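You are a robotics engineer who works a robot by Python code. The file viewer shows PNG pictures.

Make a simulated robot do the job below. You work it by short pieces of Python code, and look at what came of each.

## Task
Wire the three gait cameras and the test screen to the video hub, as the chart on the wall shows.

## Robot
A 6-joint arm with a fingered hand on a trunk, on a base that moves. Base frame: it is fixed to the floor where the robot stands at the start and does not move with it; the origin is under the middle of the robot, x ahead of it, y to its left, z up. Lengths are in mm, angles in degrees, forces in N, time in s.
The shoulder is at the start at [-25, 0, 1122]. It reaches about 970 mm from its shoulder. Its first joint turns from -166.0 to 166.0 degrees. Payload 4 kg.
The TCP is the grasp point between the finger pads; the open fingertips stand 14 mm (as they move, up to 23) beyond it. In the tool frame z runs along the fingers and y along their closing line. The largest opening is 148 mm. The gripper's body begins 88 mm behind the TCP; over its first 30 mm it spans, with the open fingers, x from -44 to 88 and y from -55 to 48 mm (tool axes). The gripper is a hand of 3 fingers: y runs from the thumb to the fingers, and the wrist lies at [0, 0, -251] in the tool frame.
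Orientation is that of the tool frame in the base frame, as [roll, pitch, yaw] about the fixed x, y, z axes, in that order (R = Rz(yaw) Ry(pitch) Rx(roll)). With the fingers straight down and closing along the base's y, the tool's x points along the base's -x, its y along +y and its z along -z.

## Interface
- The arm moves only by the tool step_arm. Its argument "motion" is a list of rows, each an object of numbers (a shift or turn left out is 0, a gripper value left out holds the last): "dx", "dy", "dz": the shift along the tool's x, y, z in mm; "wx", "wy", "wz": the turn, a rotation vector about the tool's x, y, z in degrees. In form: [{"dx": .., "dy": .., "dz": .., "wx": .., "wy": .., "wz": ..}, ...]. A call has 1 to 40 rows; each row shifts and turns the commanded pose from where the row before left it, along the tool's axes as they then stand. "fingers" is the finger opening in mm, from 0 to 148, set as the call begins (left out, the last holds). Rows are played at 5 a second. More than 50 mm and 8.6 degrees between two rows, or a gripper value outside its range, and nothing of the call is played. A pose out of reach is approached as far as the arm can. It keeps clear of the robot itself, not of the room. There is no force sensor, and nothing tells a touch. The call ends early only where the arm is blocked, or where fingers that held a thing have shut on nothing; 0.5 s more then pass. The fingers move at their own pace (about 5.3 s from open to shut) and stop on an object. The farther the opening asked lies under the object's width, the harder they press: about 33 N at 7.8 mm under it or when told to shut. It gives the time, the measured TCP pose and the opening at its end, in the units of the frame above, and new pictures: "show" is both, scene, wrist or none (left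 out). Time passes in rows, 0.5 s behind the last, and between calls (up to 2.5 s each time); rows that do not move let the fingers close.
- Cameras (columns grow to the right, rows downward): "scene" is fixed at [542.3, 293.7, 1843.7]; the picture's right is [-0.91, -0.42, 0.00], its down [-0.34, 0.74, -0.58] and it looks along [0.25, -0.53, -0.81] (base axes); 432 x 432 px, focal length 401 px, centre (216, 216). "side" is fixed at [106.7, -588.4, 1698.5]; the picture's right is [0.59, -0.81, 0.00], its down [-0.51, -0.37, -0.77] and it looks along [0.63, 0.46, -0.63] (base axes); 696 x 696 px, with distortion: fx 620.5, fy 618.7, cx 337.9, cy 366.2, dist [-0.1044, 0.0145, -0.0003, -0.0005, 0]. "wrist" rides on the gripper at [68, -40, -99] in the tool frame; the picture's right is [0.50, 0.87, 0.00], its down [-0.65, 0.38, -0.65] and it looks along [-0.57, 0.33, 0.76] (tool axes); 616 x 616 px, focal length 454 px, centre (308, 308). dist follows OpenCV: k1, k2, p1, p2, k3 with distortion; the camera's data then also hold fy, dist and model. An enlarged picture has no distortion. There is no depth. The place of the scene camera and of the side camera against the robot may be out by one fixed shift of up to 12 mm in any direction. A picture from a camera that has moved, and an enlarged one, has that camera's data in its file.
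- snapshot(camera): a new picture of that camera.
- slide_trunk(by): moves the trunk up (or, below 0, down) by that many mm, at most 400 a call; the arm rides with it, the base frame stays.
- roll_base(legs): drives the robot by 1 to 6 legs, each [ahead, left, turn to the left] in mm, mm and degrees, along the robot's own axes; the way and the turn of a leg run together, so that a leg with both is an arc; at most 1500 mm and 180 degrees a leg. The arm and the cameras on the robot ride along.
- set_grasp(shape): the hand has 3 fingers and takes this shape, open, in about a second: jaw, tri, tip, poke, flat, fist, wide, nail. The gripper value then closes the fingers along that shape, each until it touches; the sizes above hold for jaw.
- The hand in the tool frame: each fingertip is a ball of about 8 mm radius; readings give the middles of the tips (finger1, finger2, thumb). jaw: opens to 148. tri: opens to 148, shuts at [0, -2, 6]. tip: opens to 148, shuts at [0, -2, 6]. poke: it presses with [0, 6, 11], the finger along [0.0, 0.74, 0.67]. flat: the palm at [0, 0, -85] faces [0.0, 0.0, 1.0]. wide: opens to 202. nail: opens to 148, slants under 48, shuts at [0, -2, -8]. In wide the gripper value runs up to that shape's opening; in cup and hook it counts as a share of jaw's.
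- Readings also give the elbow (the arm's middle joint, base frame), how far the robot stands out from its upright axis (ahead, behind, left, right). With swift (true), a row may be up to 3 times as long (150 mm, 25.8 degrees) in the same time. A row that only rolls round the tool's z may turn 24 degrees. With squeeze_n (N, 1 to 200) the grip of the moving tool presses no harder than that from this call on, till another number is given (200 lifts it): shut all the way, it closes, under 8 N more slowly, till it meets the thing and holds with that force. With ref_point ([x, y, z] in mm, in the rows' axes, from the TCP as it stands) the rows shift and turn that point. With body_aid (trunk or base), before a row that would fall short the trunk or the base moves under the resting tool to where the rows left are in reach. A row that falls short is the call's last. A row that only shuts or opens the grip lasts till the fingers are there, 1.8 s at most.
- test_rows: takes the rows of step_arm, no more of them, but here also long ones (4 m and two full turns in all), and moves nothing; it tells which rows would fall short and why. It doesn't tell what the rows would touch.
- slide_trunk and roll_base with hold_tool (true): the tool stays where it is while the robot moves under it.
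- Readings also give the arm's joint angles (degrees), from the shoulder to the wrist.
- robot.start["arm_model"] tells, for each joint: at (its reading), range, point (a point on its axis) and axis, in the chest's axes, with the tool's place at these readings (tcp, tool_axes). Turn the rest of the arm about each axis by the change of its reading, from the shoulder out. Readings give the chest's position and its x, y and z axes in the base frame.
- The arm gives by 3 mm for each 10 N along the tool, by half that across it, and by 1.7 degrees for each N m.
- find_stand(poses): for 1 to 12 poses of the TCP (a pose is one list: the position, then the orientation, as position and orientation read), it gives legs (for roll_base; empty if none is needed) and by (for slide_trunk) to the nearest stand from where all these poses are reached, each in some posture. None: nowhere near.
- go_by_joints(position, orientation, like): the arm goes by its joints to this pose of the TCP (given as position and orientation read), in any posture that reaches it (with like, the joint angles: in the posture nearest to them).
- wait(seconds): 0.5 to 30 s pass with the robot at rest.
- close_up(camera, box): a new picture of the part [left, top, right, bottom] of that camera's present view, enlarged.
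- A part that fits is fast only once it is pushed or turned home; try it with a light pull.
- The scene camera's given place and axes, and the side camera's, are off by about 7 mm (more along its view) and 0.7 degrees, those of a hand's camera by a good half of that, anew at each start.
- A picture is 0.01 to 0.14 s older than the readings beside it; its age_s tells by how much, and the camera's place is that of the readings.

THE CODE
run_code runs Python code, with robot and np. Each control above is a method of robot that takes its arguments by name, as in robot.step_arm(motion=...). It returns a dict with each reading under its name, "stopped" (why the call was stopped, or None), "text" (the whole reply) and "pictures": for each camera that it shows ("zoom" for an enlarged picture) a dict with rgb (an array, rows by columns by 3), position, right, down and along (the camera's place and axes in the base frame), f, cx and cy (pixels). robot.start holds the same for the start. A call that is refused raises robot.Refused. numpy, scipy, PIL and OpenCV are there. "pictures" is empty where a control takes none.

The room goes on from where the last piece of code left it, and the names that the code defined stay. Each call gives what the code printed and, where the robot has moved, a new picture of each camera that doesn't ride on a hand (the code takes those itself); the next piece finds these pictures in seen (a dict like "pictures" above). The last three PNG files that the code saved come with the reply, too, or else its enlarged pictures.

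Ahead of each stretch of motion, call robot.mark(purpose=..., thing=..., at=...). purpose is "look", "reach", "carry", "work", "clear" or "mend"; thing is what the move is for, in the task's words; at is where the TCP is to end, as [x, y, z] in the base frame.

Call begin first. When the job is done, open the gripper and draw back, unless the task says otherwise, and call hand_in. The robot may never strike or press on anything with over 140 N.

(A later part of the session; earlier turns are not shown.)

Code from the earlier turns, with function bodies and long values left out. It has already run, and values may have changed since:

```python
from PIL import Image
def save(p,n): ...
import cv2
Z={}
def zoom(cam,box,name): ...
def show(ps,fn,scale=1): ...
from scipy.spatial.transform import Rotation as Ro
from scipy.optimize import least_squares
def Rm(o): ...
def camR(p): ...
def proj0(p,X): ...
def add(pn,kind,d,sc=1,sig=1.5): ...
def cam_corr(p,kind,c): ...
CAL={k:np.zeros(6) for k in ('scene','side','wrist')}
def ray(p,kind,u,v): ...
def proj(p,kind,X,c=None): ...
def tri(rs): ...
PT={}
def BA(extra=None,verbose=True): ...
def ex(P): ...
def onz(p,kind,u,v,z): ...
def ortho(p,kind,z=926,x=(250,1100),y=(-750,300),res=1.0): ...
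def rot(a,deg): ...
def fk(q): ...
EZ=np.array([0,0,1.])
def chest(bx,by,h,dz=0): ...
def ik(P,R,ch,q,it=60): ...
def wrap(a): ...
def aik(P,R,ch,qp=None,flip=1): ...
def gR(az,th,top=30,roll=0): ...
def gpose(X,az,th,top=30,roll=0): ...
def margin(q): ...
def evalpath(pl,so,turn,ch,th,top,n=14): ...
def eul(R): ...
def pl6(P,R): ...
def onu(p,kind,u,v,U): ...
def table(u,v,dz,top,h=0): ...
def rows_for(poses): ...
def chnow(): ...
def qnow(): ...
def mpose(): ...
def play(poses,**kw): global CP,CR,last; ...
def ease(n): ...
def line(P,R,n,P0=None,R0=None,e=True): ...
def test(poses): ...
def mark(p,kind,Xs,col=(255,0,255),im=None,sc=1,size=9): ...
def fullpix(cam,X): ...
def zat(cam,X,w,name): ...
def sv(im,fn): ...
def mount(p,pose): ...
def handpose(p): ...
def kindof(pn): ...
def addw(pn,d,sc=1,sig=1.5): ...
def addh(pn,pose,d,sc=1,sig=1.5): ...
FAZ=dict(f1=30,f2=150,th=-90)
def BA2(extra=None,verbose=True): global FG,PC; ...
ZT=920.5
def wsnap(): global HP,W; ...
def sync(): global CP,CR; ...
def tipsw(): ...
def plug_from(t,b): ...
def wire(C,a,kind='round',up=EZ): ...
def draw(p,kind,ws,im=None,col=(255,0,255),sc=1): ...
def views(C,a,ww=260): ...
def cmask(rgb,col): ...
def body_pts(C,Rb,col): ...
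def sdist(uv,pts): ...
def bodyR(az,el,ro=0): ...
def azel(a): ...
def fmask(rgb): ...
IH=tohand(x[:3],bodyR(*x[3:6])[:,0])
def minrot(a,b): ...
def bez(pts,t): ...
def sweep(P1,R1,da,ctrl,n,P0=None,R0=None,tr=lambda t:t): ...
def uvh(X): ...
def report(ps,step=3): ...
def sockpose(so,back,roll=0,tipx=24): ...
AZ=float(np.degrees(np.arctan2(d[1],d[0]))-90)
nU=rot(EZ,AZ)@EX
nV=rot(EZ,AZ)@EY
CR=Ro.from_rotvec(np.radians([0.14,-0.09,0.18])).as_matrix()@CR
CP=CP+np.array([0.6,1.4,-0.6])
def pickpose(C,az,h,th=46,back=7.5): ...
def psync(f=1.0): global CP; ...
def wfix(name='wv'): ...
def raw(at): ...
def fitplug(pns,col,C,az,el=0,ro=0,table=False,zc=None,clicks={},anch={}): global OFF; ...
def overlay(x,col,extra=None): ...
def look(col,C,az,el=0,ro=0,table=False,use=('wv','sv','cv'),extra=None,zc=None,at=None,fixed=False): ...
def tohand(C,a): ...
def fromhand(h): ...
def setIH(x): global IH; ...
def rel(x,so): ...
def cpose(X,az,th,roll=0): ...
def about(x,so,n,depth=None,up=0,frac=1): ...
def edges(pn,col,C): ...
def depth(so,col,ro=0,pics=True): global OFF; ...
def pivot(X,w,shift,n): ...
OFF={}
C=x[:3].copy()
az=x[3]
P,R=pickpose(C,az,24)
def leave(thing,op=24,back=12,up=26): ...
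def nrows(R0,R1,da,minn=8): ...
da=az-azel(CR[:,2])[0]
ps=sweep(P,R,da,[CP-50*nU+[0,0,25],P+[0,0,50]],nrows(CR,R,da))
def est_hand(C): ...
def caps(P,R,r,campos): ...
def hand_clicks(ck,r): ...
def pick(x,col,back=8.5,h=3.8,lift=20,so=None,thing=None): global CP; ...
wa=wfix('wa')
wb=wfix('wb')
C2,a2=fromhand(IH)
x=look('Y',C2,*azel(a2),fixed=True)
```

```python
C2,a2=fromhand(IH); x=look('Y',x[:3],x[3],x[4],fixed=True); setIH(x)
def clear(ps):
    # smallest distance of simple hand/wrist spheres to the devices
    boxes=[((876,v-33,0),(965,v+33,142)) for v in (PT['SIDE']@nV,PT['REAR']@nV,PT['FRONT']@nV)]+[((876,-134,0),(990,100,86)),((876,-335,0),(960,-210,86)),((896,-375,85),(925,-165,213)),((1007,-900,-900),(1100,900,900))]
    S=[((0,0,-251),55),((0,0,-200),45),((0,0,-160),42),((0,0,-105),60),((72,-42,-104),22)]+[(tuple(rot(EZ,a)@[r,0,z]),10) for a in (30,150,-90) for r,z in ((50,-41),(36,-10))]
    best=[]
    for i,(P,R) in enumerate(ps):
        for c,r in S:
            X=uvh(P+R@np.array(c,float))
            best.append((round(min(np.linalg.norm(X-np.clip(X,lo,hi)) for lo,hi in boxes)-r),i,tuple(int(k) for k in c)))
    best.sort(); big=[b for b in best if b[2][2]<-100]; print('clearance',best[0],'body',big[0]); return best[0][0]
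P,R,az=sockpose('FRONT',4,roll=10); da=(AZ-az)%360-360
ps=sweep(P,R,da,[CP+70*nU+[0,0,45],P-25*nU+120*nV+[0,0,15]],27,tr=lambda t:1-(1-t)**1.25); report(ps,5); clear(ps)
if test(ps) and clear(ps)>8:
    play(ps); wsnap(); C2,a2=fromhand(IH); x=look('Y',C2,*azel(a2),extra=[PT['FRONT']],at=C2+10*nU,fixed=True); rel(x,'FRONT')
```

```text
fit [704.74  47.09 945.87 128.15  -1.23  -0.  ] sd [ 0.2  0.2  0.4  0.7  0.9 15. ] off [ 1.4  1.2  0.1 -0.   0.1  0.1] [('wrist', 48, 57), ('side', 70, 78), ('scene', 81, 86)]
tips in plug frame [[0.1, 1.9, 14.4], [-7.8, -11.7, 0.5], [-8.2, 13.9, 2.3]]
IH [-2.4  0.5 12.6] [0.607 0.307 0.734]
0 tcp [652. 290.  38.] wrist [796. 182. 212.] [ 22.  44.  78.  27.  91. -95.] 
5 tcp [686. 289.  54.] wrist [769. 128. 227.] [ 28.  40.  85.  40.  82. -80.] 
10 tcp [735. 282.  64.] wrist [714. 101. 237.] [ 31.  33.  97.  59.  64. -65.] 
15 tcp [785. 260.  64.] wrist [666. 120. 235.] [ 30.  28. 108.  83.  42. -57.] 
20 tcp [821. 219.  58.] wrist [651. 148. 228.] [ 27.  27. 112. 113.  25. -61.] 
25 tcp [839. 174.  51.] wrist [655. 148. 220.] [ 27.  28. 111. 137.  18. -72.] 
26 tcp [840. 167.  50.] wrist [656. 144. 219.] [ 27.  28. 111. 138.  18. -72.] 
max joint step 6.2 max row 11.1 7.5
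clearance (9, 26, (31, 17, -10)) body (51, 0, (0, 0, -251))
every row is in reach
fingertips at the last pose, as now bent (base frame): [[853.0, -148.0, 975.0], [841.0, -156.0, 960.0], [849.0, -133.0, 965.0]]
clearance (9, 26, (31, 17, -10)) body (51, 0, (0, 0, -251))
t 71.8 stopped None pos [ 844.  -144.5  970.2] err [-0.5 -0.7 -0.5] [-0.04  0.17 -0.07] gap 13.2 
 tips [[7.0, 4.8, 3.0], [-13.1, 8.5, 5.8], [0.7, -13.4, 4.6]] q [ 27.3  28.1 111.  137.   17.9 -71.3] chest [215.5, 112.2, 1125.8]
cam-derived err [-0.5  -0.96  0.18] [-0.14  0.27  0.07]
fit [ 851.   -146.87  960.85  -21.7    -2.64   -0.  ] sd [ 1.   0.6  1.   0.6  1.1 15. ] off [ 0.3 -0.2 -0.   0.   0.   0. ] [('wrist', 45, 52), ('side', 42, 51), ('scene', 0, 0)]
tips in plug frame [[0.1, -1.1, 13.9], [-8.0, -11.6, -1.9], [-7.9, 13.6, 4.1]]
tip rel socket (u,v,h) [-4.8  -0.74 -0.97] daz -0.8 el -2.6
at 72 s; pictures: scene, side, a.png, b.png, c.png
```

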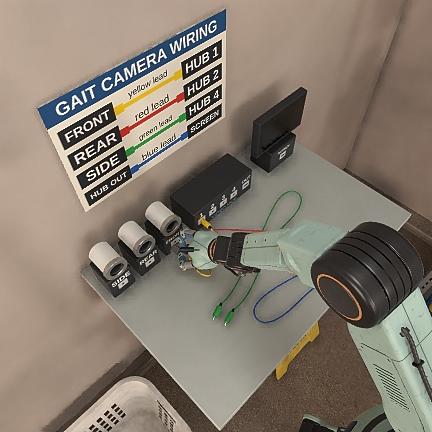

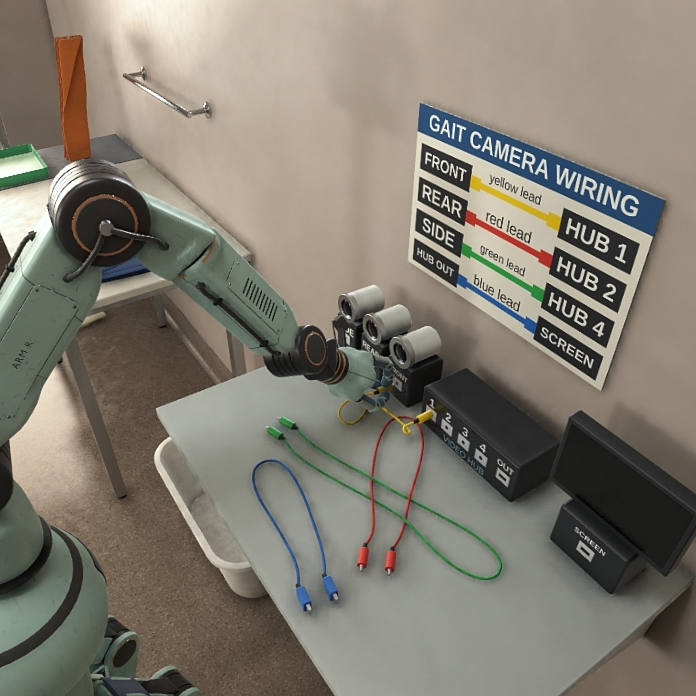

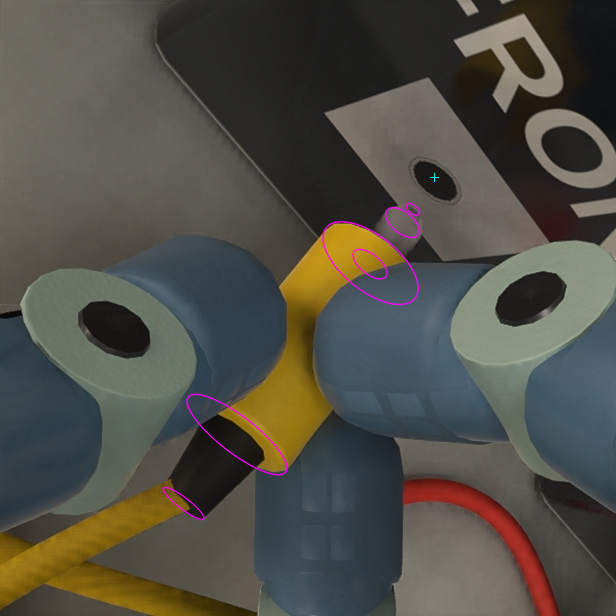

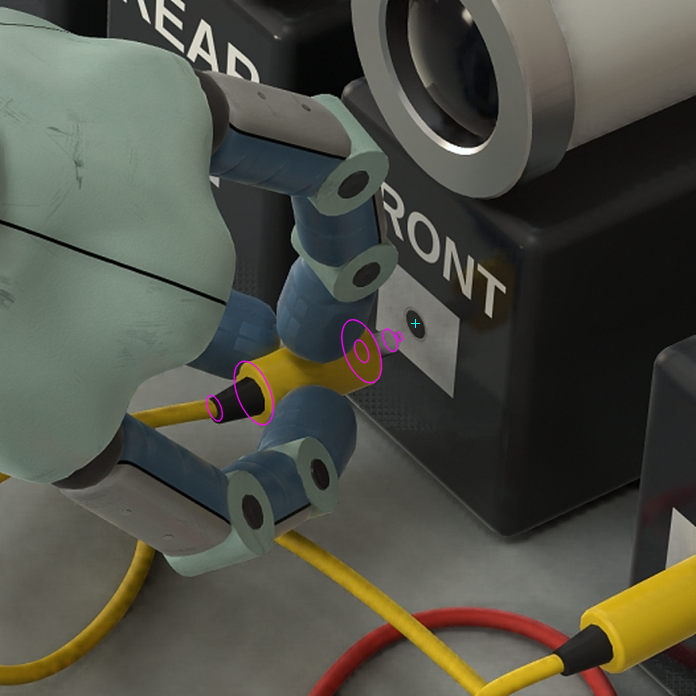

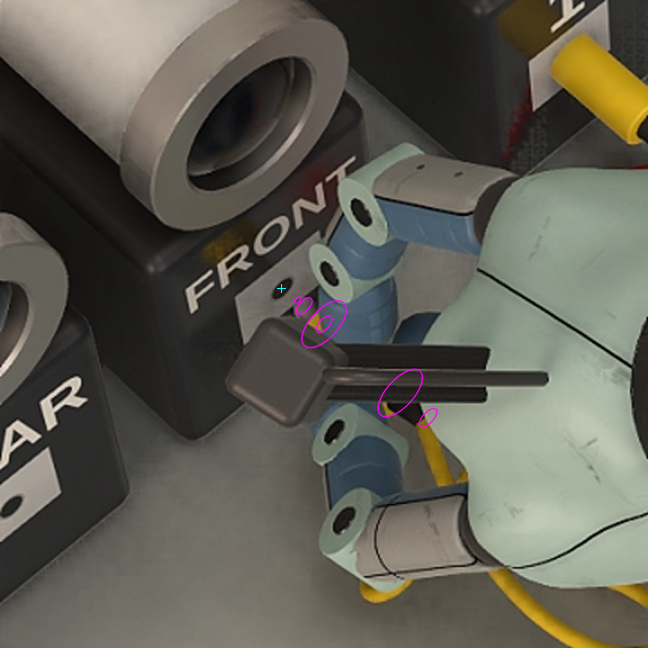

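```python
def hole(pn,so):
    p=Z[pn]; k=kindof(pn); g=cv2.GaussianBlur(cv2.cvtColor(p['rgb'],cv2.COLOR_RGB2GRAY),(3,3),0).astype(np.float32); t=np.linspace(0,2*np.pi,48,endpoint=False)
    ring=lambda r: proj(p,k,PT[so]+r*(np.outer(np.cos(t),nV)+np.outer(np.sin(t),EZ)))-0.5
    A,B,Cc=ring(2.5),ring(3.5),ring(5); ppm=np.linalg.norm(B-B.mean(0),axis=1).max()/3.5; m=3.5*ppm if k=='wrist' else ppm
    ds=np.stack(np.meshgrid(np.arange(-m,m,0.5),np.arange(-m,m,0.5)),-1).reshape(-1,1,2)
    sm=lambda Q: cv2.remap(g,(Q+ds)[...,0].astype(np.float32),(Q+ds)[...,1].astype(np.float32),cv2.INTER_LINEAR)
    sc=(0.6*sm(B)+0.4*sm(Cc)-sm(A)).mean(1); w=np.maximum(sc-0.97*sc.max(),0); d=(ds[:,0]*w[:,None]).sum(0)/w.sum()
    return proj(p,k,PT[so])[0]+d,sc.max()
print([hole(pn,'FRONT') for pn in ('wv','sv','cv')])
def anchors(so,pns=('wv','sv','cv')):
    out={}
    for pn in pns:
        uv,sc=hole(pn,so)
        if sc>45: out[pn]=[(PT[so],uv)]
    return out
x=fitplug(('wv','sv','cv'),'Y',x[:3],x[3],x[4],clicks={'wv':[(21.5,(403,222)),(-24,(184,500))],'sv':[(21.5,(391,340)),(-24,(215,409))]},anch=anchors('FRONT')); rel(x,'FRONT'); setIH(x)
robot.mark(purpose='work',thing='yellow lead plug into FRONT camera',at=[float(v) for v in CP+15*nU])
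ps=about(x,'FRONT',2,depth=-1.5); ps+=line(ps[-1][0]+5.5*nU,ps[-1][1],2,*ps[-1],e=False)
wa=Z['wv']; play(ps); wsnap(); C2,a2=fromhand(IH); x=look('Y',C2,*azel(a2),extra=[PT['FRONT']],fixed=True); rel(x,'FRONT')
show([wa,np.array(Image.open('a.png'))],'a.png')
```

```text
[(array([435.05112855, 181.17703347]), np.float32(66.38514)), (array([415.72126834, 324.48768709]), np.float32(62.960896)), (array([188.27043718, 192.44818045]), np.float32(53.370716))]
fit [ 851.45 -146.74  960.68  -21.74   -2.34   -0.  ] sd [ 0.2  0.1  0.2  0.2  0.3 15. ] off [ 0.3  0.2 -0.1  0.2  0.1  0.1] [('wrist', 45, 52), ('side', 41, 51), ('scene', 0, 0)]
tip rel socket (u,v,h) [-4.42 -0.47 -1.01] daz -0.9 el -2.3
IH [-2.7  0.5 12.3] [0.572 0.312 0.759]
t 73.1 stopped None pos [ 851.9 -147.9  971. ] err [-0.1 -1.3  0.5] [-0.09  0.04 -0.  ] gap 13.2 
 tips [[7.0, 4.8, 3.0], [-13.1, 8.5, 5.8], [0.7, -13.4, 4.6]] q [ 27.5  29.3 110.9 141.3  21.1 -76.4] chest [215.2, 112.4, 1125.8]
cam-derived err [-2.14 -0.59 -0.5 ] [-0.15  0.14 -0.04]
fit [ 857.41 -149.28  960.89  -21.03   -1.07   -0.  ] sd [ 1.   0.6  1.   0.8  1.5 15. ] off [-0.7  0.4  0.  -0.   0.   0. ] [('wrist', 44, 51), ('side', 40, 47), ('scene', 0, 0)]
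tips in plug frame [[1.5, -1.0, 13.9], [-6.4, -11.5, -2.0], [-6.4, 13.7, 4.0]]
tip rel socket (u,v,h) [ 2.06 -0.42 -0.27] daz -0.1 el -1.1
at 73 s; pictures: scene, side, b.png, c.png, a.png
```

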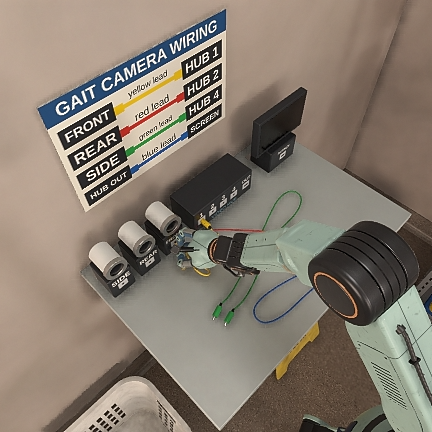

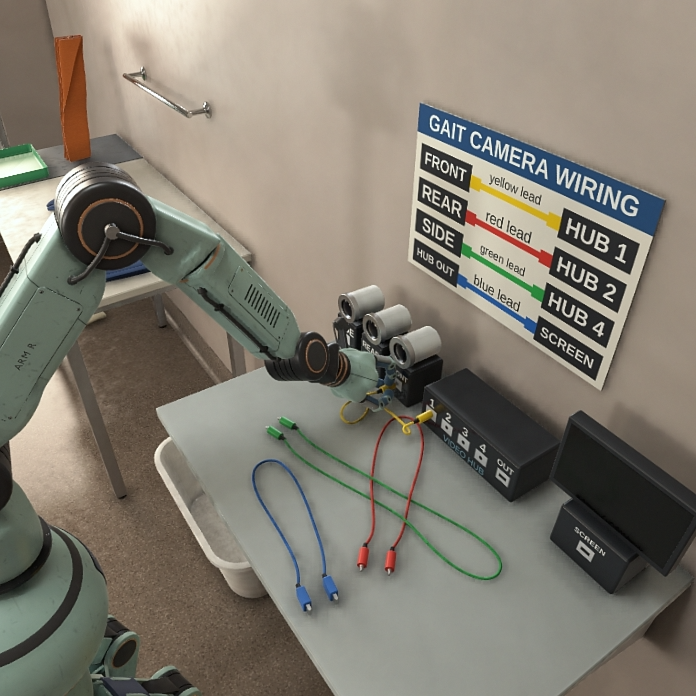

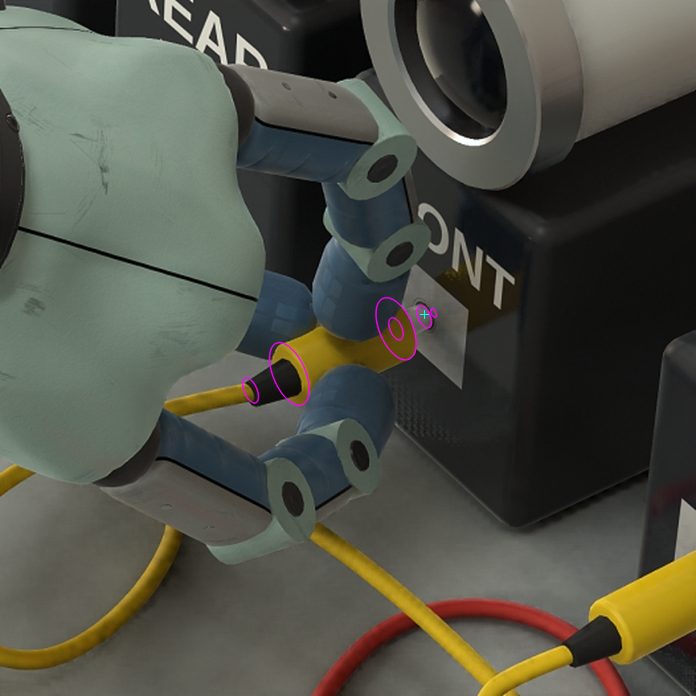

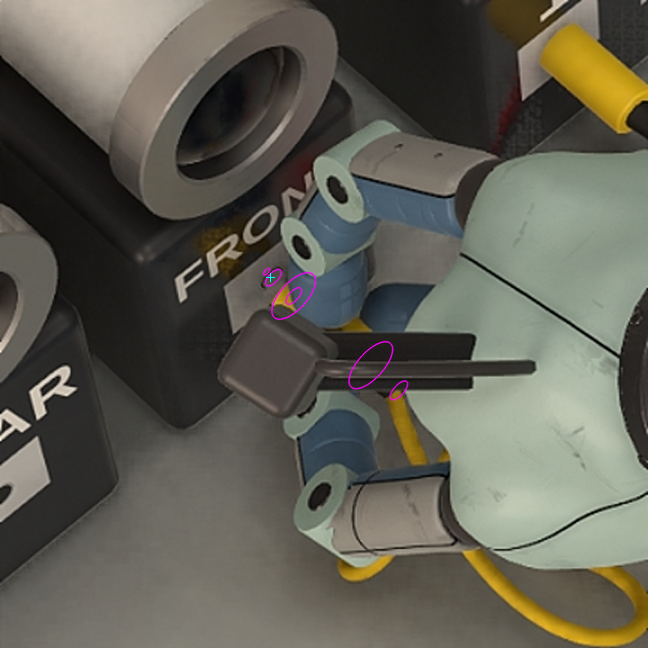

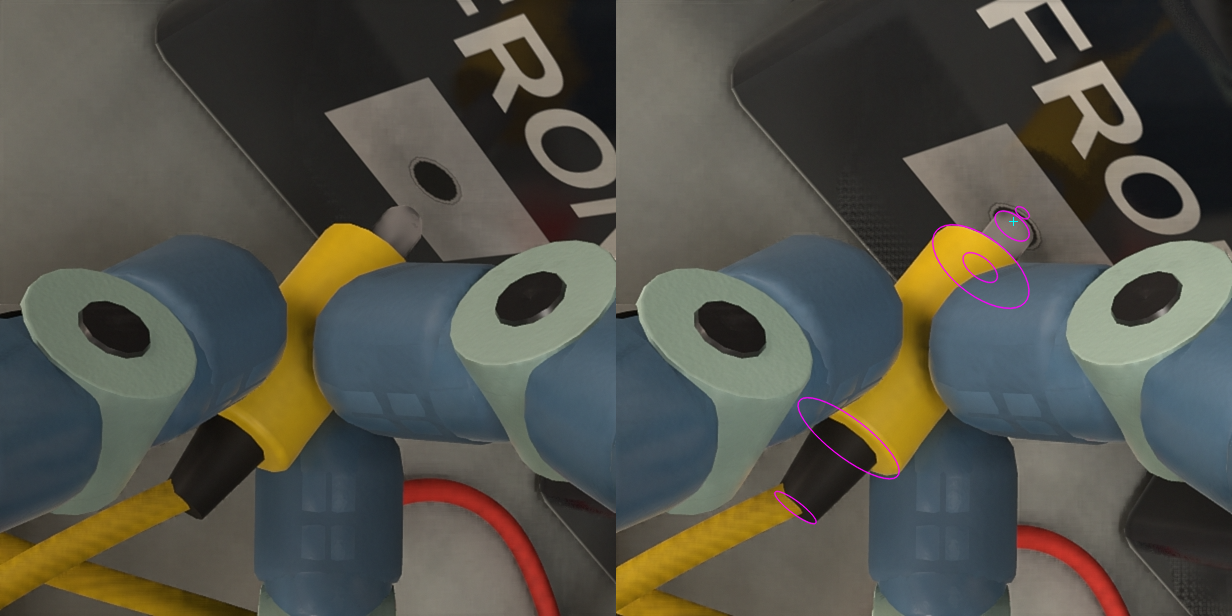

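```python
def push(d,up,so,col='Y',n=2,**kw):
    global x
    wa=Z['wv']; play(line(CP+d*nU+[0,0,up],CR,n,e=False),**kw); wsnap()
    x=look(col,x[:3]+0.5*d*nU,x[3],x[4],x[5],extra=[PT[so]],fixed=True,at=PT[so]-15*nU); rel(x,so)
    print('commanded depth',round(float((fromhand(IH)[0]-PT[so])@nU+24),1))
    show([wa,np.array(Image.open('a.png'))],'a.png')
push(3,0.5,'FRONT',squeeze_n=13)
```

```text
t 73.9 stopped None pos [ 853.1 -148.2  972.3] err [-1.7 -0.5  1.3] [-0.14 -0.07 -0.17] gap 14.0 
 tips [[5.6, 3.2, 1.0], [-11.7, 9.0, 5.1], [-1.4, -12.1, 4.2]] q [ 27.6  29.4 110.4 140.7  20.9 -75.9] chest [215.4, 114.1, 1124.8]
cam-derived err [-2.92 -0.48  1.49] [-0.14 -0.07  0.  ]
fit [ 859.11 -149.49  963.56  -24.    -12.43   -0.  ] sd [ 0.9  0.5  0.9  0.7  0.8 15. ] off [-0.5  0.5  0.  -0.   0.   0. ] [('wrist', 40, 45), ('side', 30, 45), ('scene', 0, 0)]
tips in plug frame [[-2.2, -0.6, 11.4], [-3.4, -12.2, -3.3], [-6.7, 10.9, -0.5]]
tip rel socket (u,v,h) [ 3.14 -1.22 -2.32] daz -3.1 el -12.4
commanded depth 7.0
at 74 s; pictures: scene, side, b.png, c.png, a.png
```

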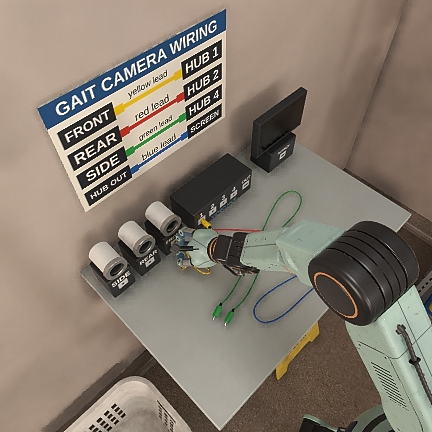

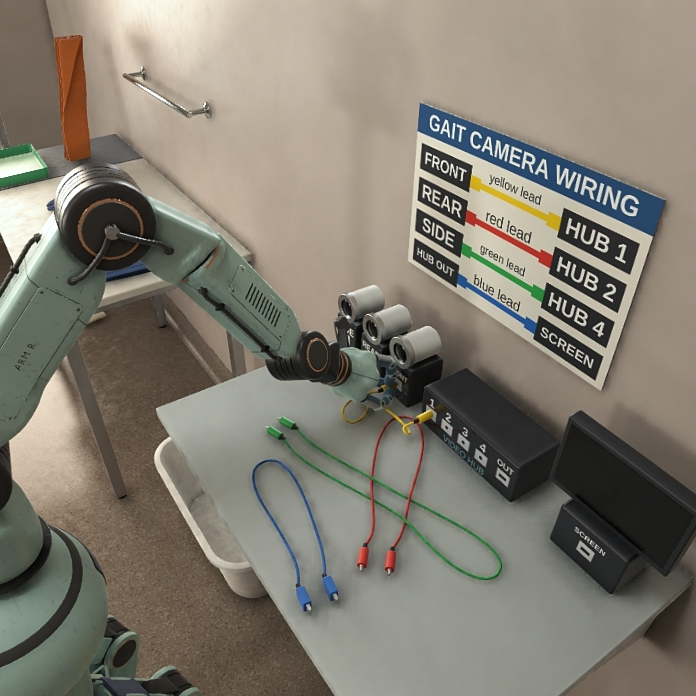

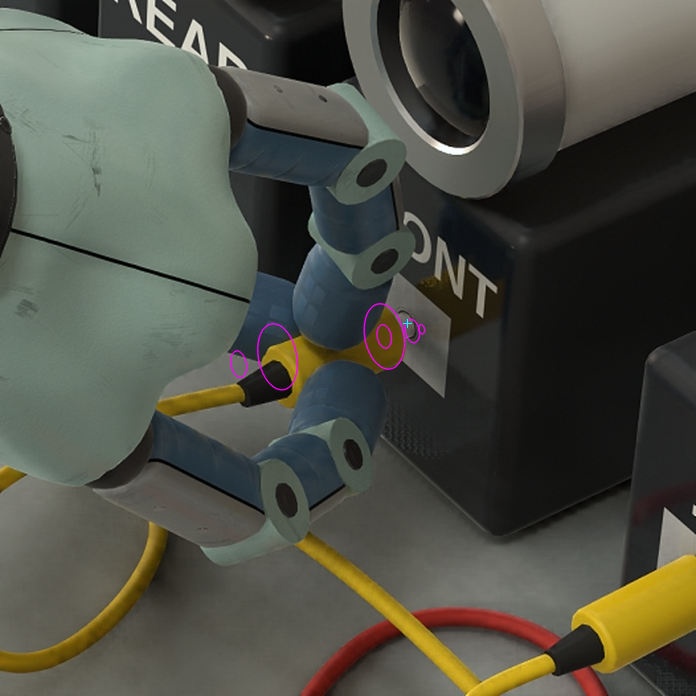

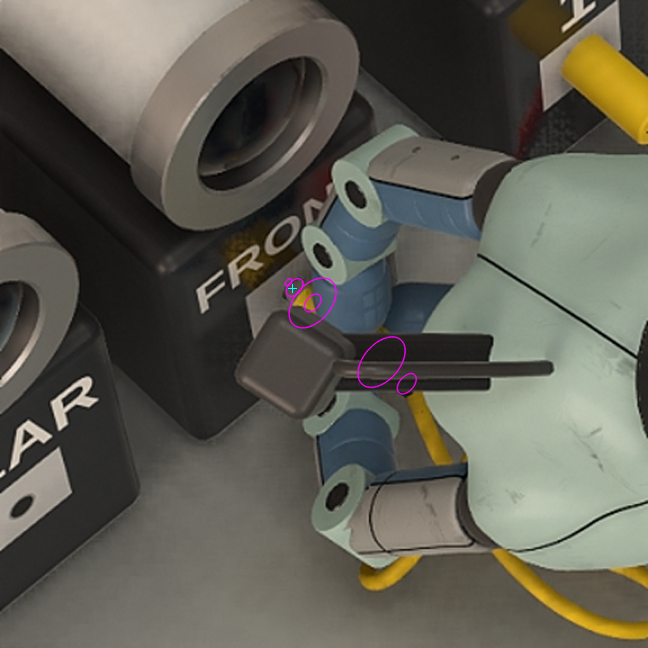

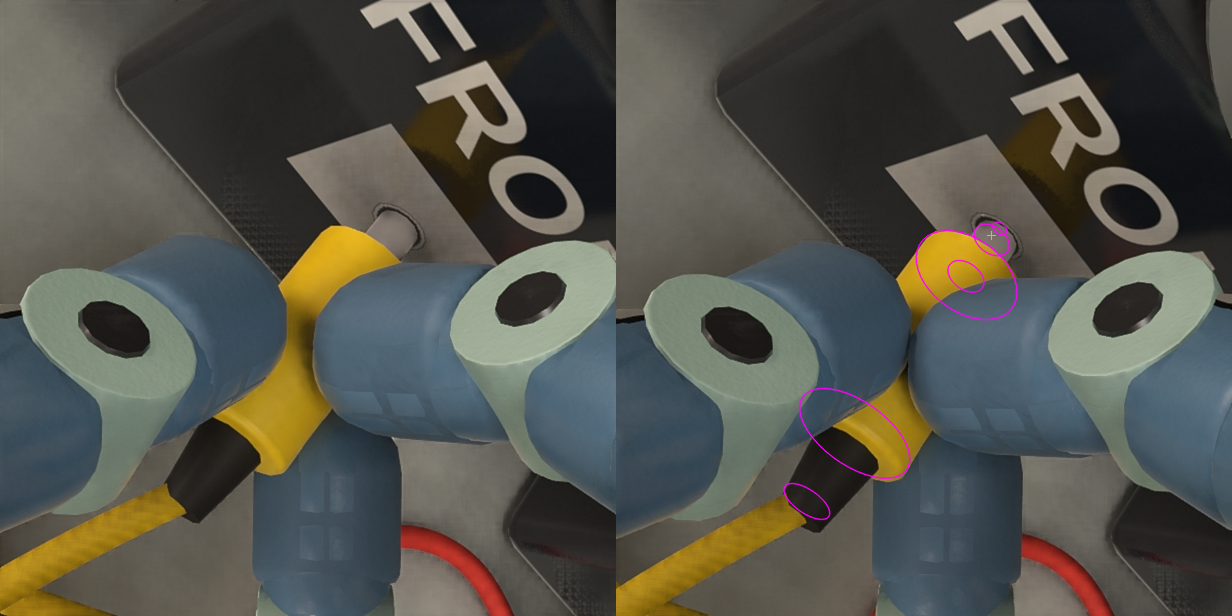

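```python
from scipy.optimize import minimize
TT=np.linspace(0,2*np.pi,24,endpoint=False)
def circ(x,r): return np.c_[np.full(24,x),r*np.cos(TT),r*np.sin(TT)]
def parts(col):
    if col=='B': return body_pts(np.zeros(3),np.eye(3),'B'),np.vstack([circ(-BL,4.6),circ(-BL-10,3.1)])
    return np.vstack([circ(-14,6.2),circ(-13.2,7),circ(14,7)]),np.vstack([circ(-14,4.2),circ(-24,2.7)])
def rfit(pns,col,x0,so=None,anch={},table=False,zc=None,wsig=1.3):
    global OFF
    Lb,Lc=parts(col); x0=np.array(x0,float); D=[]; hl=BL if col=='B' else 14
    for pn in pns:
        p=Z[pn]; k=kindof(pn); o,Rc=cam_corr(p,k,CAL[k]); ppm=p['f']/((x0[:3]-o)@Rc[:,2]); rgb=p['rgb']
        cm=cmask(rgb,col)>0; fm=cv2.dilate(cv2.morphologyEx(fmask(rgb),cv2.MORPH_OPEN,np.ones((5,5),np.uint8)),np.ones((7,7),np.uint8))>0; fm&=~cm
        dk=(cv2.GaussianBlur(rgb,(3,3),0).max(2)<62)&~cm&~fm; ot=~(cm|fm|dk)
        cb=(-1.0*cm+0.8*(dk|ot)).astype(np.float32); cc=(0.5*cm-0.3*dk+0.5*ot).astype(np.float32)
        cs=[np.hstack([np.zeros((len(c),1)),np.cumsum(cv2.GaussianBlur(c,(0,0),0.12*ppm),1)]) for c in (cb,cc)]
        a0=np.mean([np.array(uv)-proj(p,k,X)[0] for X,uv in anch[pn]],0) if pn in anch else None
        D.append((pn,k,o,Rc,p['f'],np.array([p['cx'],p['cy']]),ppm,cs,a0))
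    def spans(uv,ys):
        h=cv2.convexHull(uv.astype(np.float32),returnPoints=False)[:,0]; A=uv[h]; B=np.roll(A,-1,0); dy=B[:,1]-A[:,1]; dy[np.abs(dy)<1e-9]=1e-9
        t=(ys[:,None]-A[:,1])/dy; xs=A[:,0]+t*(B[:,0]-A[:,0]); ok=(t>=0)&(t<=1)
        return np.where(ok,xs,1e4).min(1),np.where(ok,xs,-1e4).max(1)
    def integ(c,rows,l,r):
        N=c.shape[1]-1; ok=r>l; rows=rows[ok]; out=0
        for s_,v in ((1,r[ok]),(-1,l[ok])):
            v=np.clip(v,0,N-1e-6); i=v.astype(int); f=v-i; out+=s_*(c[rows,i]*(1-f)+c[rows,i+1]*f).sum()
        return out
    sc=np.array([1,1,1,2.5,2.5,4,1,1.]); act=[0,1,2,3,4]+([5] if col=='B' else [])+([6,7] if any(d[1]=='wrist' and d[8] is None for d in D) else [])
    def unpack(z):
        y=np.zeros(8); y[act]=z; y*=sc; return x0+y[:6],y[6:]
    def cost(z):
        x,wo=unpack(z); Rb=bodyR(*x[3:]); B=x[:3]+Lb@Rb.T; Cn=x[:3]+Lc@Rb.T; tot=0
        for pn,k,o,Rc,f,c0,ppm,cs,a0 in D:
            off=a0 if a0 is not None else (wo*ppm if k=='wrist' else 0)
            q=(np.vstack([B,Cn])-o)@Rc; uv=f*q[:,:2]/q[:,2:]+c0+off; N=len(cs[0])
            rows=np.arange(int(np.clip(uv[:,1].min(),0,N-1)),int(np.clip(uv[:,1].max()+1,1,N))); rows=np.repeat(rows,2); ys=rows+np.tile([.25,.75],len(rows)//2)
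            bl,br=spans(uv[:len(B)],ys); cl,cr=spans(uv[len(B):],ys); il,ir=np.maximum(bl,cl),np.minimum(br,cr)
            front=(o-x[:3])@Rb[:,0]<-hl
            tot+=(integ(cs[0],rows,bl,br)+integ(cs[1],rows,cl,cr)-integ(cs[0 if front else 1],rows,il,ir))/2/ppm**2
        tot+=1.0*((wo/wsig)**2).sum()+0.01*(np.array(z)**2).sum()
        if so is not None:
            e=np.cross(PT[so]+nU-x[:3],Rb[:,0]); tot+=3*(e@e)
        if table: tot+=30*(x[2]-(ZT+7 if zc is None else zc))**2+3*x[4]**2
        return tot
    z=np.zeros(len(act))
    for st in (1.5,0.7,0.3): r=minimize(cost,z,method='Nelder-Mead',options=dict(initial_simplex=np.vstack([z,z+st*np.eye(len(z))]),xatol=0.02,fatol=0.02,maxfev=900,adaptive=True)); z=r.x
    x,wo=unpack(z); OFF={d[0]:(d[8] if d[8] is not None else (wo*d[6] if d[1]=='wrist' else np.zeros(2))) for d in D}
    print('rfit',x.round(2),'wrist off',wo.round(1),'cost',round(r.fun,1)); return x
ALL=('wv','sv','cv')
raw(PT['FRONT']-15*nU)
x=rfit(ALL,'Y',np.r_[PT['FRONT']-20*nU,AZ,0,0],so='FRONT'); rel(x,'FRONT'); overlay(x,'Y',[PT['FRONT']])
```

```text
rfit [ 856.88 -151.33  963.4   -18.5    -3.61    0.  ] wrist off [-1.5 -1.7] cost -243.3
tip rel socket (u,v,h) [ 2.24 -1.47  1.18] daz 2.4 el -3.6
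tips in plug frame [[1.0, 1.8, 11.8], [-3.5, -9.3, -2.5], [-4.1, 13.9, 0.9]]
at 74 s; pictures: a.png, b.png, c.png
```

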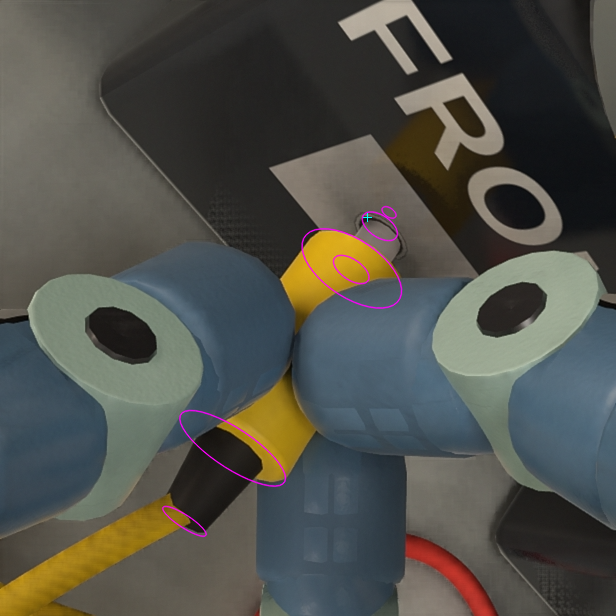

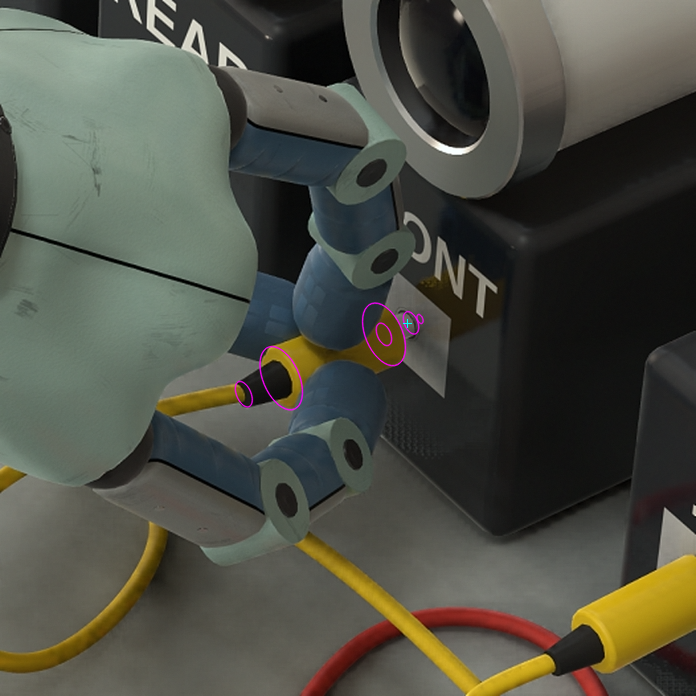

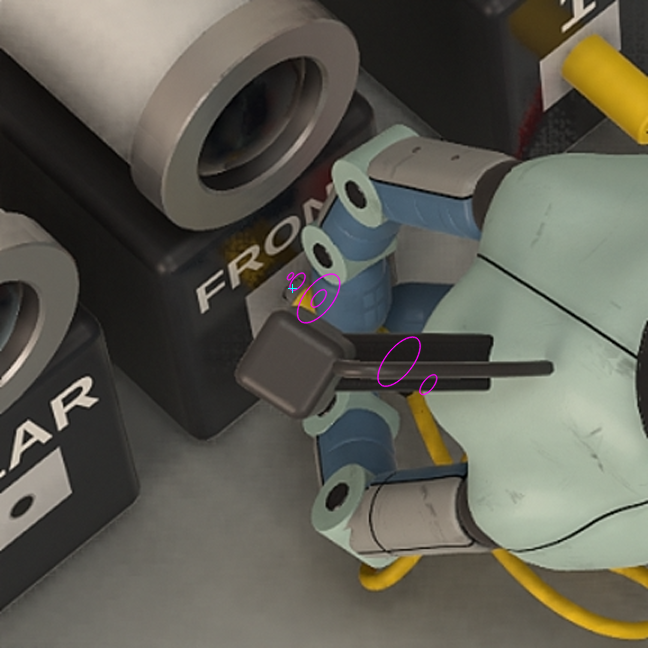

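```python
U0=float(PT['H1']@nU)
cs_=np.array([onu(Z['w4b'],'wrist',u,v,U0) for u,v in [(102,100),(296,149),(375,317),(189,258)]]); print(cs_-cs_.mean(0))
cs2=np.array([onu(Z['s_scr'],'side',u,v,U0) for u,v in [(291,293),(380,372),(359,424),(270,344),(301,330),(353,376),(347,391),(294,345)]]); print(cs2-uvh(PT['SCR']))
def plate(pn,so):
    p=Z[pn]; k=kindof(pn); rgb=p['rgb']; h=cv2.cvtColor(rgb,cv2.COLOR_RGB2HSV).astype(np.float32)
    g=cv2.GaussianBlur(h[...,2],(0,0),0.8); bad=cv2.dilate((((h[...,1]>70)&(h[...,2]>70))|(fmask(rgb)>0)&(h[...,2]>65)).astype(np.uint8),np.ones((7,7),np.uint8)).astype(np.float32)
    a,b=PLATE; t=np.linspace(-1,1,25); e=0.3
    def pts(s): return PT[so]+np.vstack([np.outer(np.full(25,sg*(a+s)),nV)+np.outer(t*b,EZ) for sg in(1,-1)]+[np.outer(t*a,nV)+np.outer(np.full(25,sg*(b+s)),EZ) for sg in(1,-1)])
    A,B=proj(p,k,pts(-e))-0.5,proj(p,k,pts(e))-0.5; m=30 if k=='wrist' else 5
    ds=np.stack(np.meshgrid(np.arange(-m,m,0.5),np.arange(-m,m,0.5)),-1).reshape(-1,1,2)
    sm=lambda im,Q: cv2.remap(im,(Q+ds)[...,0].astype(np.float32),(Q+ds)[...,1].astype(np.float32),cv2.INTER_LINEAR)
    sc=(np.clip(sm(g,A)-sm(g,B),0,100)*(1-np.maximum(sm(bad,A),sm(bad,B)))).sum(1); w=np.maximum(sc-0.96*sc.max(),0); d=(ds[:,0]*w[:,None]).sum(0)/w.sum()
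    return proj(p,k,PT[so])[0]+d,sc.max()
PLATE=tuple(np.abs(cs_-cs_.mean(0)).mean(0)[1:]); print(PLATE,[plate(pn,'FRONT') for pn in ALL])
def anchors(so,pns=ALL):
    out={}
    for pn in pns:
        uv,sc=plate(pn,so)
        if sc>1200: out[pn]=[(PT[so],uv)]
    return out
def atsock(so,col,x0,inhole=True,use=('wv','sv')):
    raw(PT[so]-15*nU); x=rfit(use,col,x0,so=so if inhole else None,anch=anchors(so,use)); rel(x,so); overlay(x,col,[PT[so]]); return x
x=atsock('FRONT','Y',np.r_[PT['FRONT']-20*nU,AZ,0,0])
```

```text
[[  0.     13.45  -11.075]
 [  0.     13.45   11.125]
 [  0.    -13.45   11.025]
 [  0.    -13.45  -11.075]]
[[ -0.09429043  13.7614199   11.00825241]
 [ -0.09429043 -13.4385801   10.80825241]
 [ -0.09429043 -14.0385801  -10.59174759]
 [ -0.09429043  13.7614199  -10.59174759]
 [ -0.09429043   7.9614199    2.40825241]
 [ -0.09429043  -8.0385801    2.40825241]
 [ -0.09429043  -8.1385801   -3.79174759]
 [ -0.09429043   8.1614199   -4.19174759]]
(np.float64(13.450000000000001), np.float64(11.075000000000001)) [(array([381.83356681, 234.03027308]), np.float32(3892.4468)), (array([408.82170591, 324.43131697]), np.float32(2038.3976)), (array([194.51137988, 191.93214556]), np.float32(1261.437))]
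rfit [ 858.37 -149.8   961.89  -19.03   -2.45    0.  ] wrist off [0. 0.] cost -368.7
tip rel socket (u,v,h) [3.12 0.27 0.15] daz 1.9 el -2.5
tips in plug frame [[0.3, -0.1, 13.3], [-4.4, -11.3, -1.0], [-5.2, 12.0, 2.4]]
at 74 s; pictures: a.png, b.png, c.png
```

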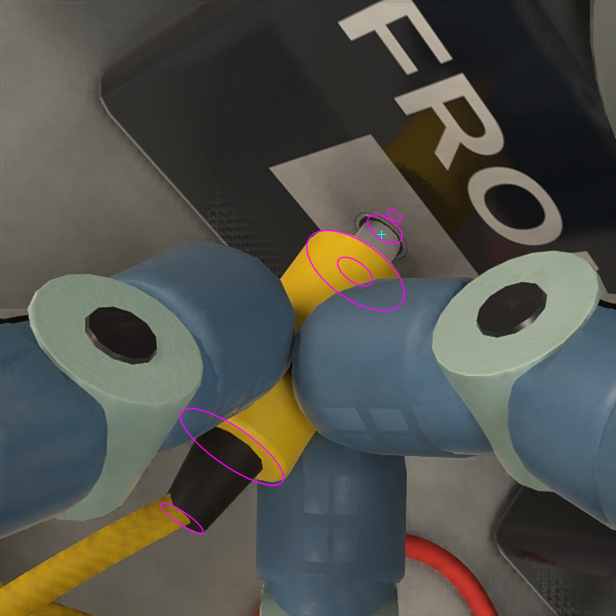

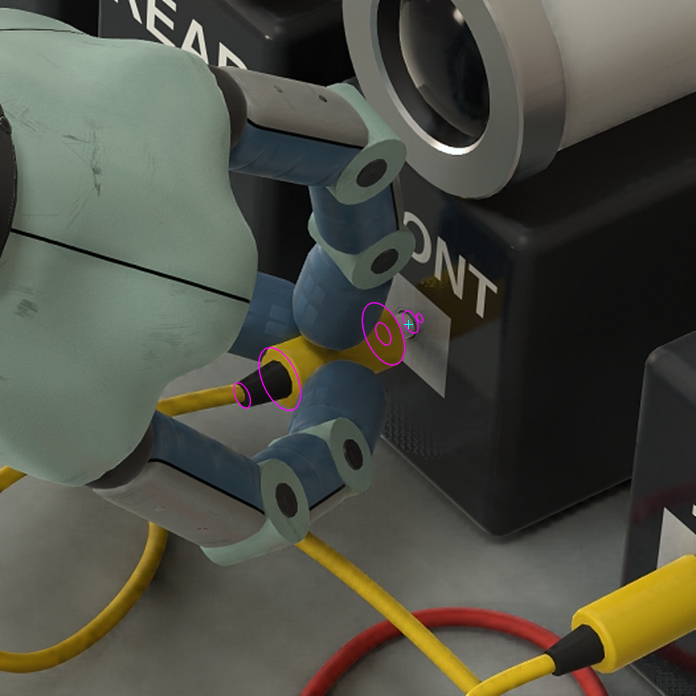

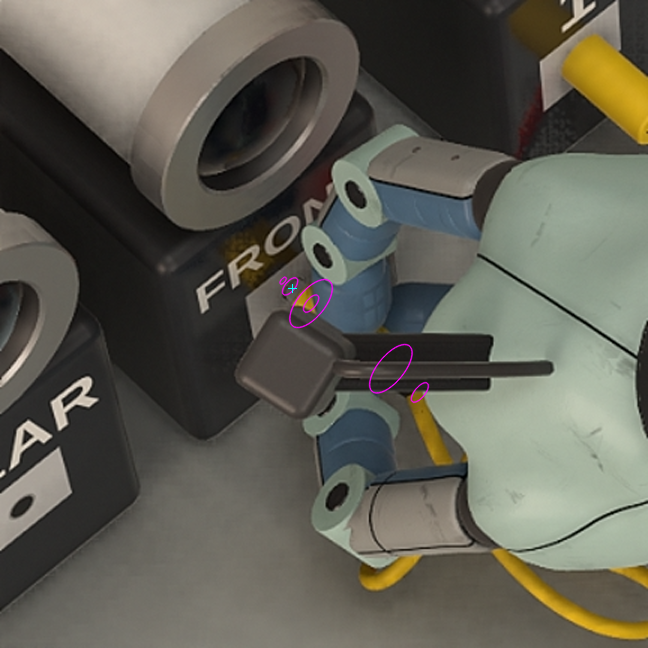

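```python
def push(d,up,so,col='Y',n=2,side=0,hold=0,w=None,use=('wv','sv'),**kw):
    global x
    wa=Z['wv']; X=CP+6*CR[:,2]
    play([(CP,CR)]*hold+pivot(X,np.zeros(3) if w is None else w,d*nU+[0,0,up]+side*nV,n),**kw); wsnap()
    x0=x.copy(); x0[:3]+=0.4*max(d,0)*nU; x=atsock(so,col,x0,use=use)
    print('commanded depth',round(float((fromhand(IH)[0]-PT[so])@nU+24),1))
    show([wa,np.array(Image.open('a.png'))],'a.png')
push(3,-0.2,'FRONT',side=0.4,hold=1,fingers=6,squeeze_n=19)
```

```text
t 75.2 stopped stopped in row 3: the held thing left the tool; the commanded pose is now the measured one pos [ 857.9 -149.7  970.2] err [ 0.2 -1.3 -0.6] [-0.01 -0.04  0.17] gap 9.1 
 tips [[6.8, 5.0, 3.7], [-7.2, 4.8, 4.3], [0.1, -10.1, 5.4]] q [ 27.4  29.9 109.5 140.4  20.5 -75.4] chest [215.6, 112.5, 1125.3]
clock: 75.2
position: [857.9, -149.7, 970.2]
orientation: [161.0, -47.2, 12.1]
finger_gap: 9.1
shape: jaw
fingertips: [[6.8, 5.0, 3.7], [-7.2, 4.8, 4.3], [0.1, -10.1, 5.4]]
joint angles: [27.4, 29.9, 0.0, 109.5, 140.4, 20.5, -75.4]
elbow: [478.4, 14.2, 1396.1]
joints allow a turn about the tool's z of: [250.0, -100.0]
trunk travel left (down, up): [-272.0, 45.0]
robot x, y, heading: [273.4, 113.3, -0.1]
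stands out: [609.0, 280.0, 363.0, 297.0]
chest position: [215.6, 112.5, 1125.3]
chest axes: [[0.9908, 0.0, -0.1357], [0.0, 1.0, 0.0], [0.1357, 0.0, 0.9908]]
stopped in row 3: the held thing left the tool; the commanded pose is now the measured one
cam-derived err [-1.33 -0.18 -0.26] [-0.05  0.    0.06]
rfit [ 859.87 -145.87  951.89  -30.33   22.15    0.  ] wrist off [0. 0.] cost -71.8
tip rel socket (u,v,h) [1.08 0.05 0.23] daz -9.4 el 22.2
tips in plug frame [[15.8, -3.6, 18.0], [5.5, -9.7, 10.6], [3.9, 6.7, 12.7]]
commanded depth 10.0
at 75 s; pictures: scene, side, b.png, c.png, a.png
```

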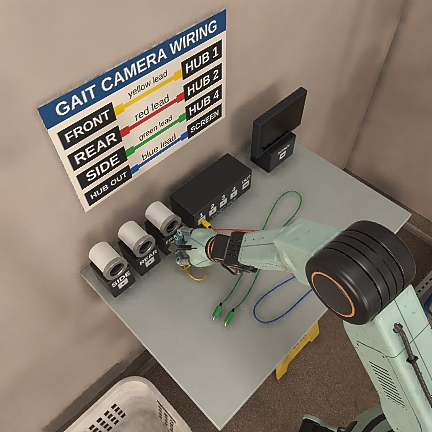

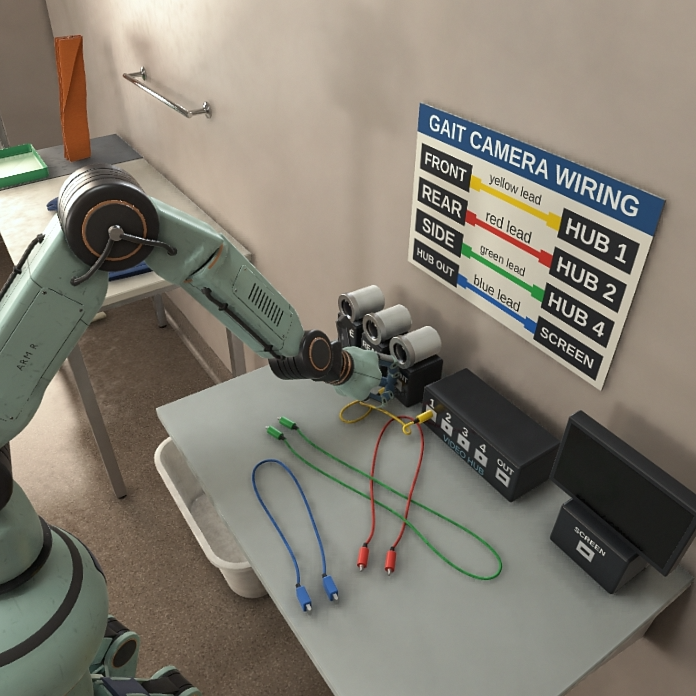

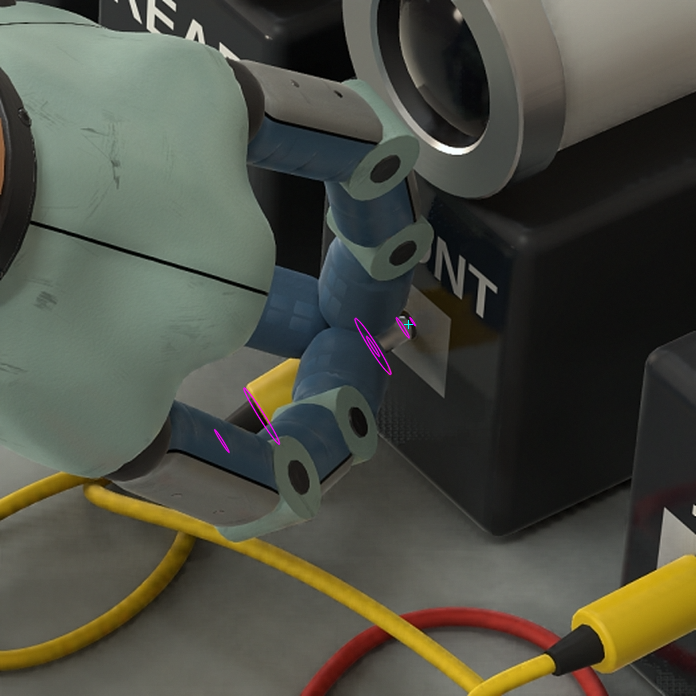

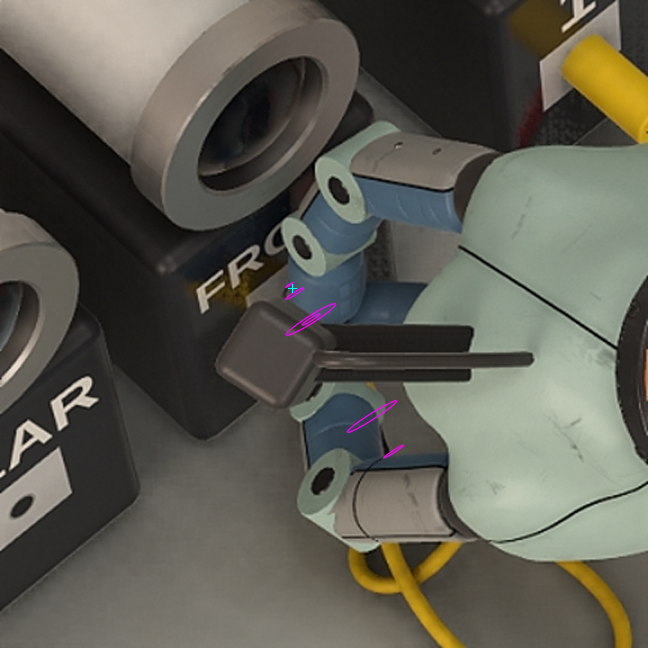

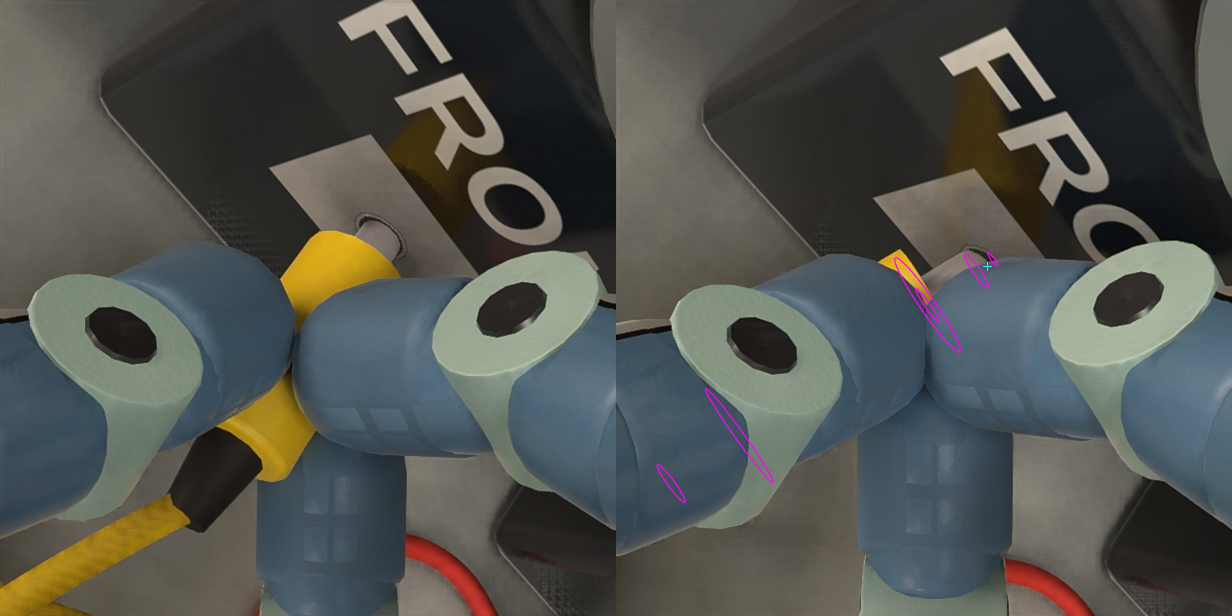

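```python
x=atsock('FRONT','Y',x)
a=bodyR(*x[3:6])[:,0]; X=x[:3]-4.5*a+[0,0,1.5]
for dz in (6,9,12,15):
    print(dz,[aik(*cpose(X,AZ+dz,th),chnow(),qnow()).round(0) for th in (66,73)])
```

```text
rfit [ 859.94 -145.87  951.88  -30.33   22.28    0.  ] wrist off [0. 0.] cost -75.0
tip rel socket (u,v,h) [1.12 0.08 0.27] daz -9.4 el 22.3
tips in plug frame [[15.8, -3.6, 18.0], [5.5, -9.7, 10.6], [3.8, 6.7, 12.7]]
6 [array([  27.,   36.,  118.,  164.,   48., -111.]), array([  27.,   39.,  119.,  166.,   60., -113.])]
9 [array([  28.,   36.,  117.,  158.,   49., -108.]), array([  28.,   40.,  118.,  161.,   60., -111.])]
12 [array([  30.,   37.,  117.,  153.,   49., -106.]), array([  30.,   40.,  118.,  155.,   60., -110.])]
15 [array([  31.,   37.,  116.,  147.,   50., -104.]), array([  32.,   41.,  117.,  150.,   60., -108.])]
at 75 s; pictures: a.png, b.png, c.png
```

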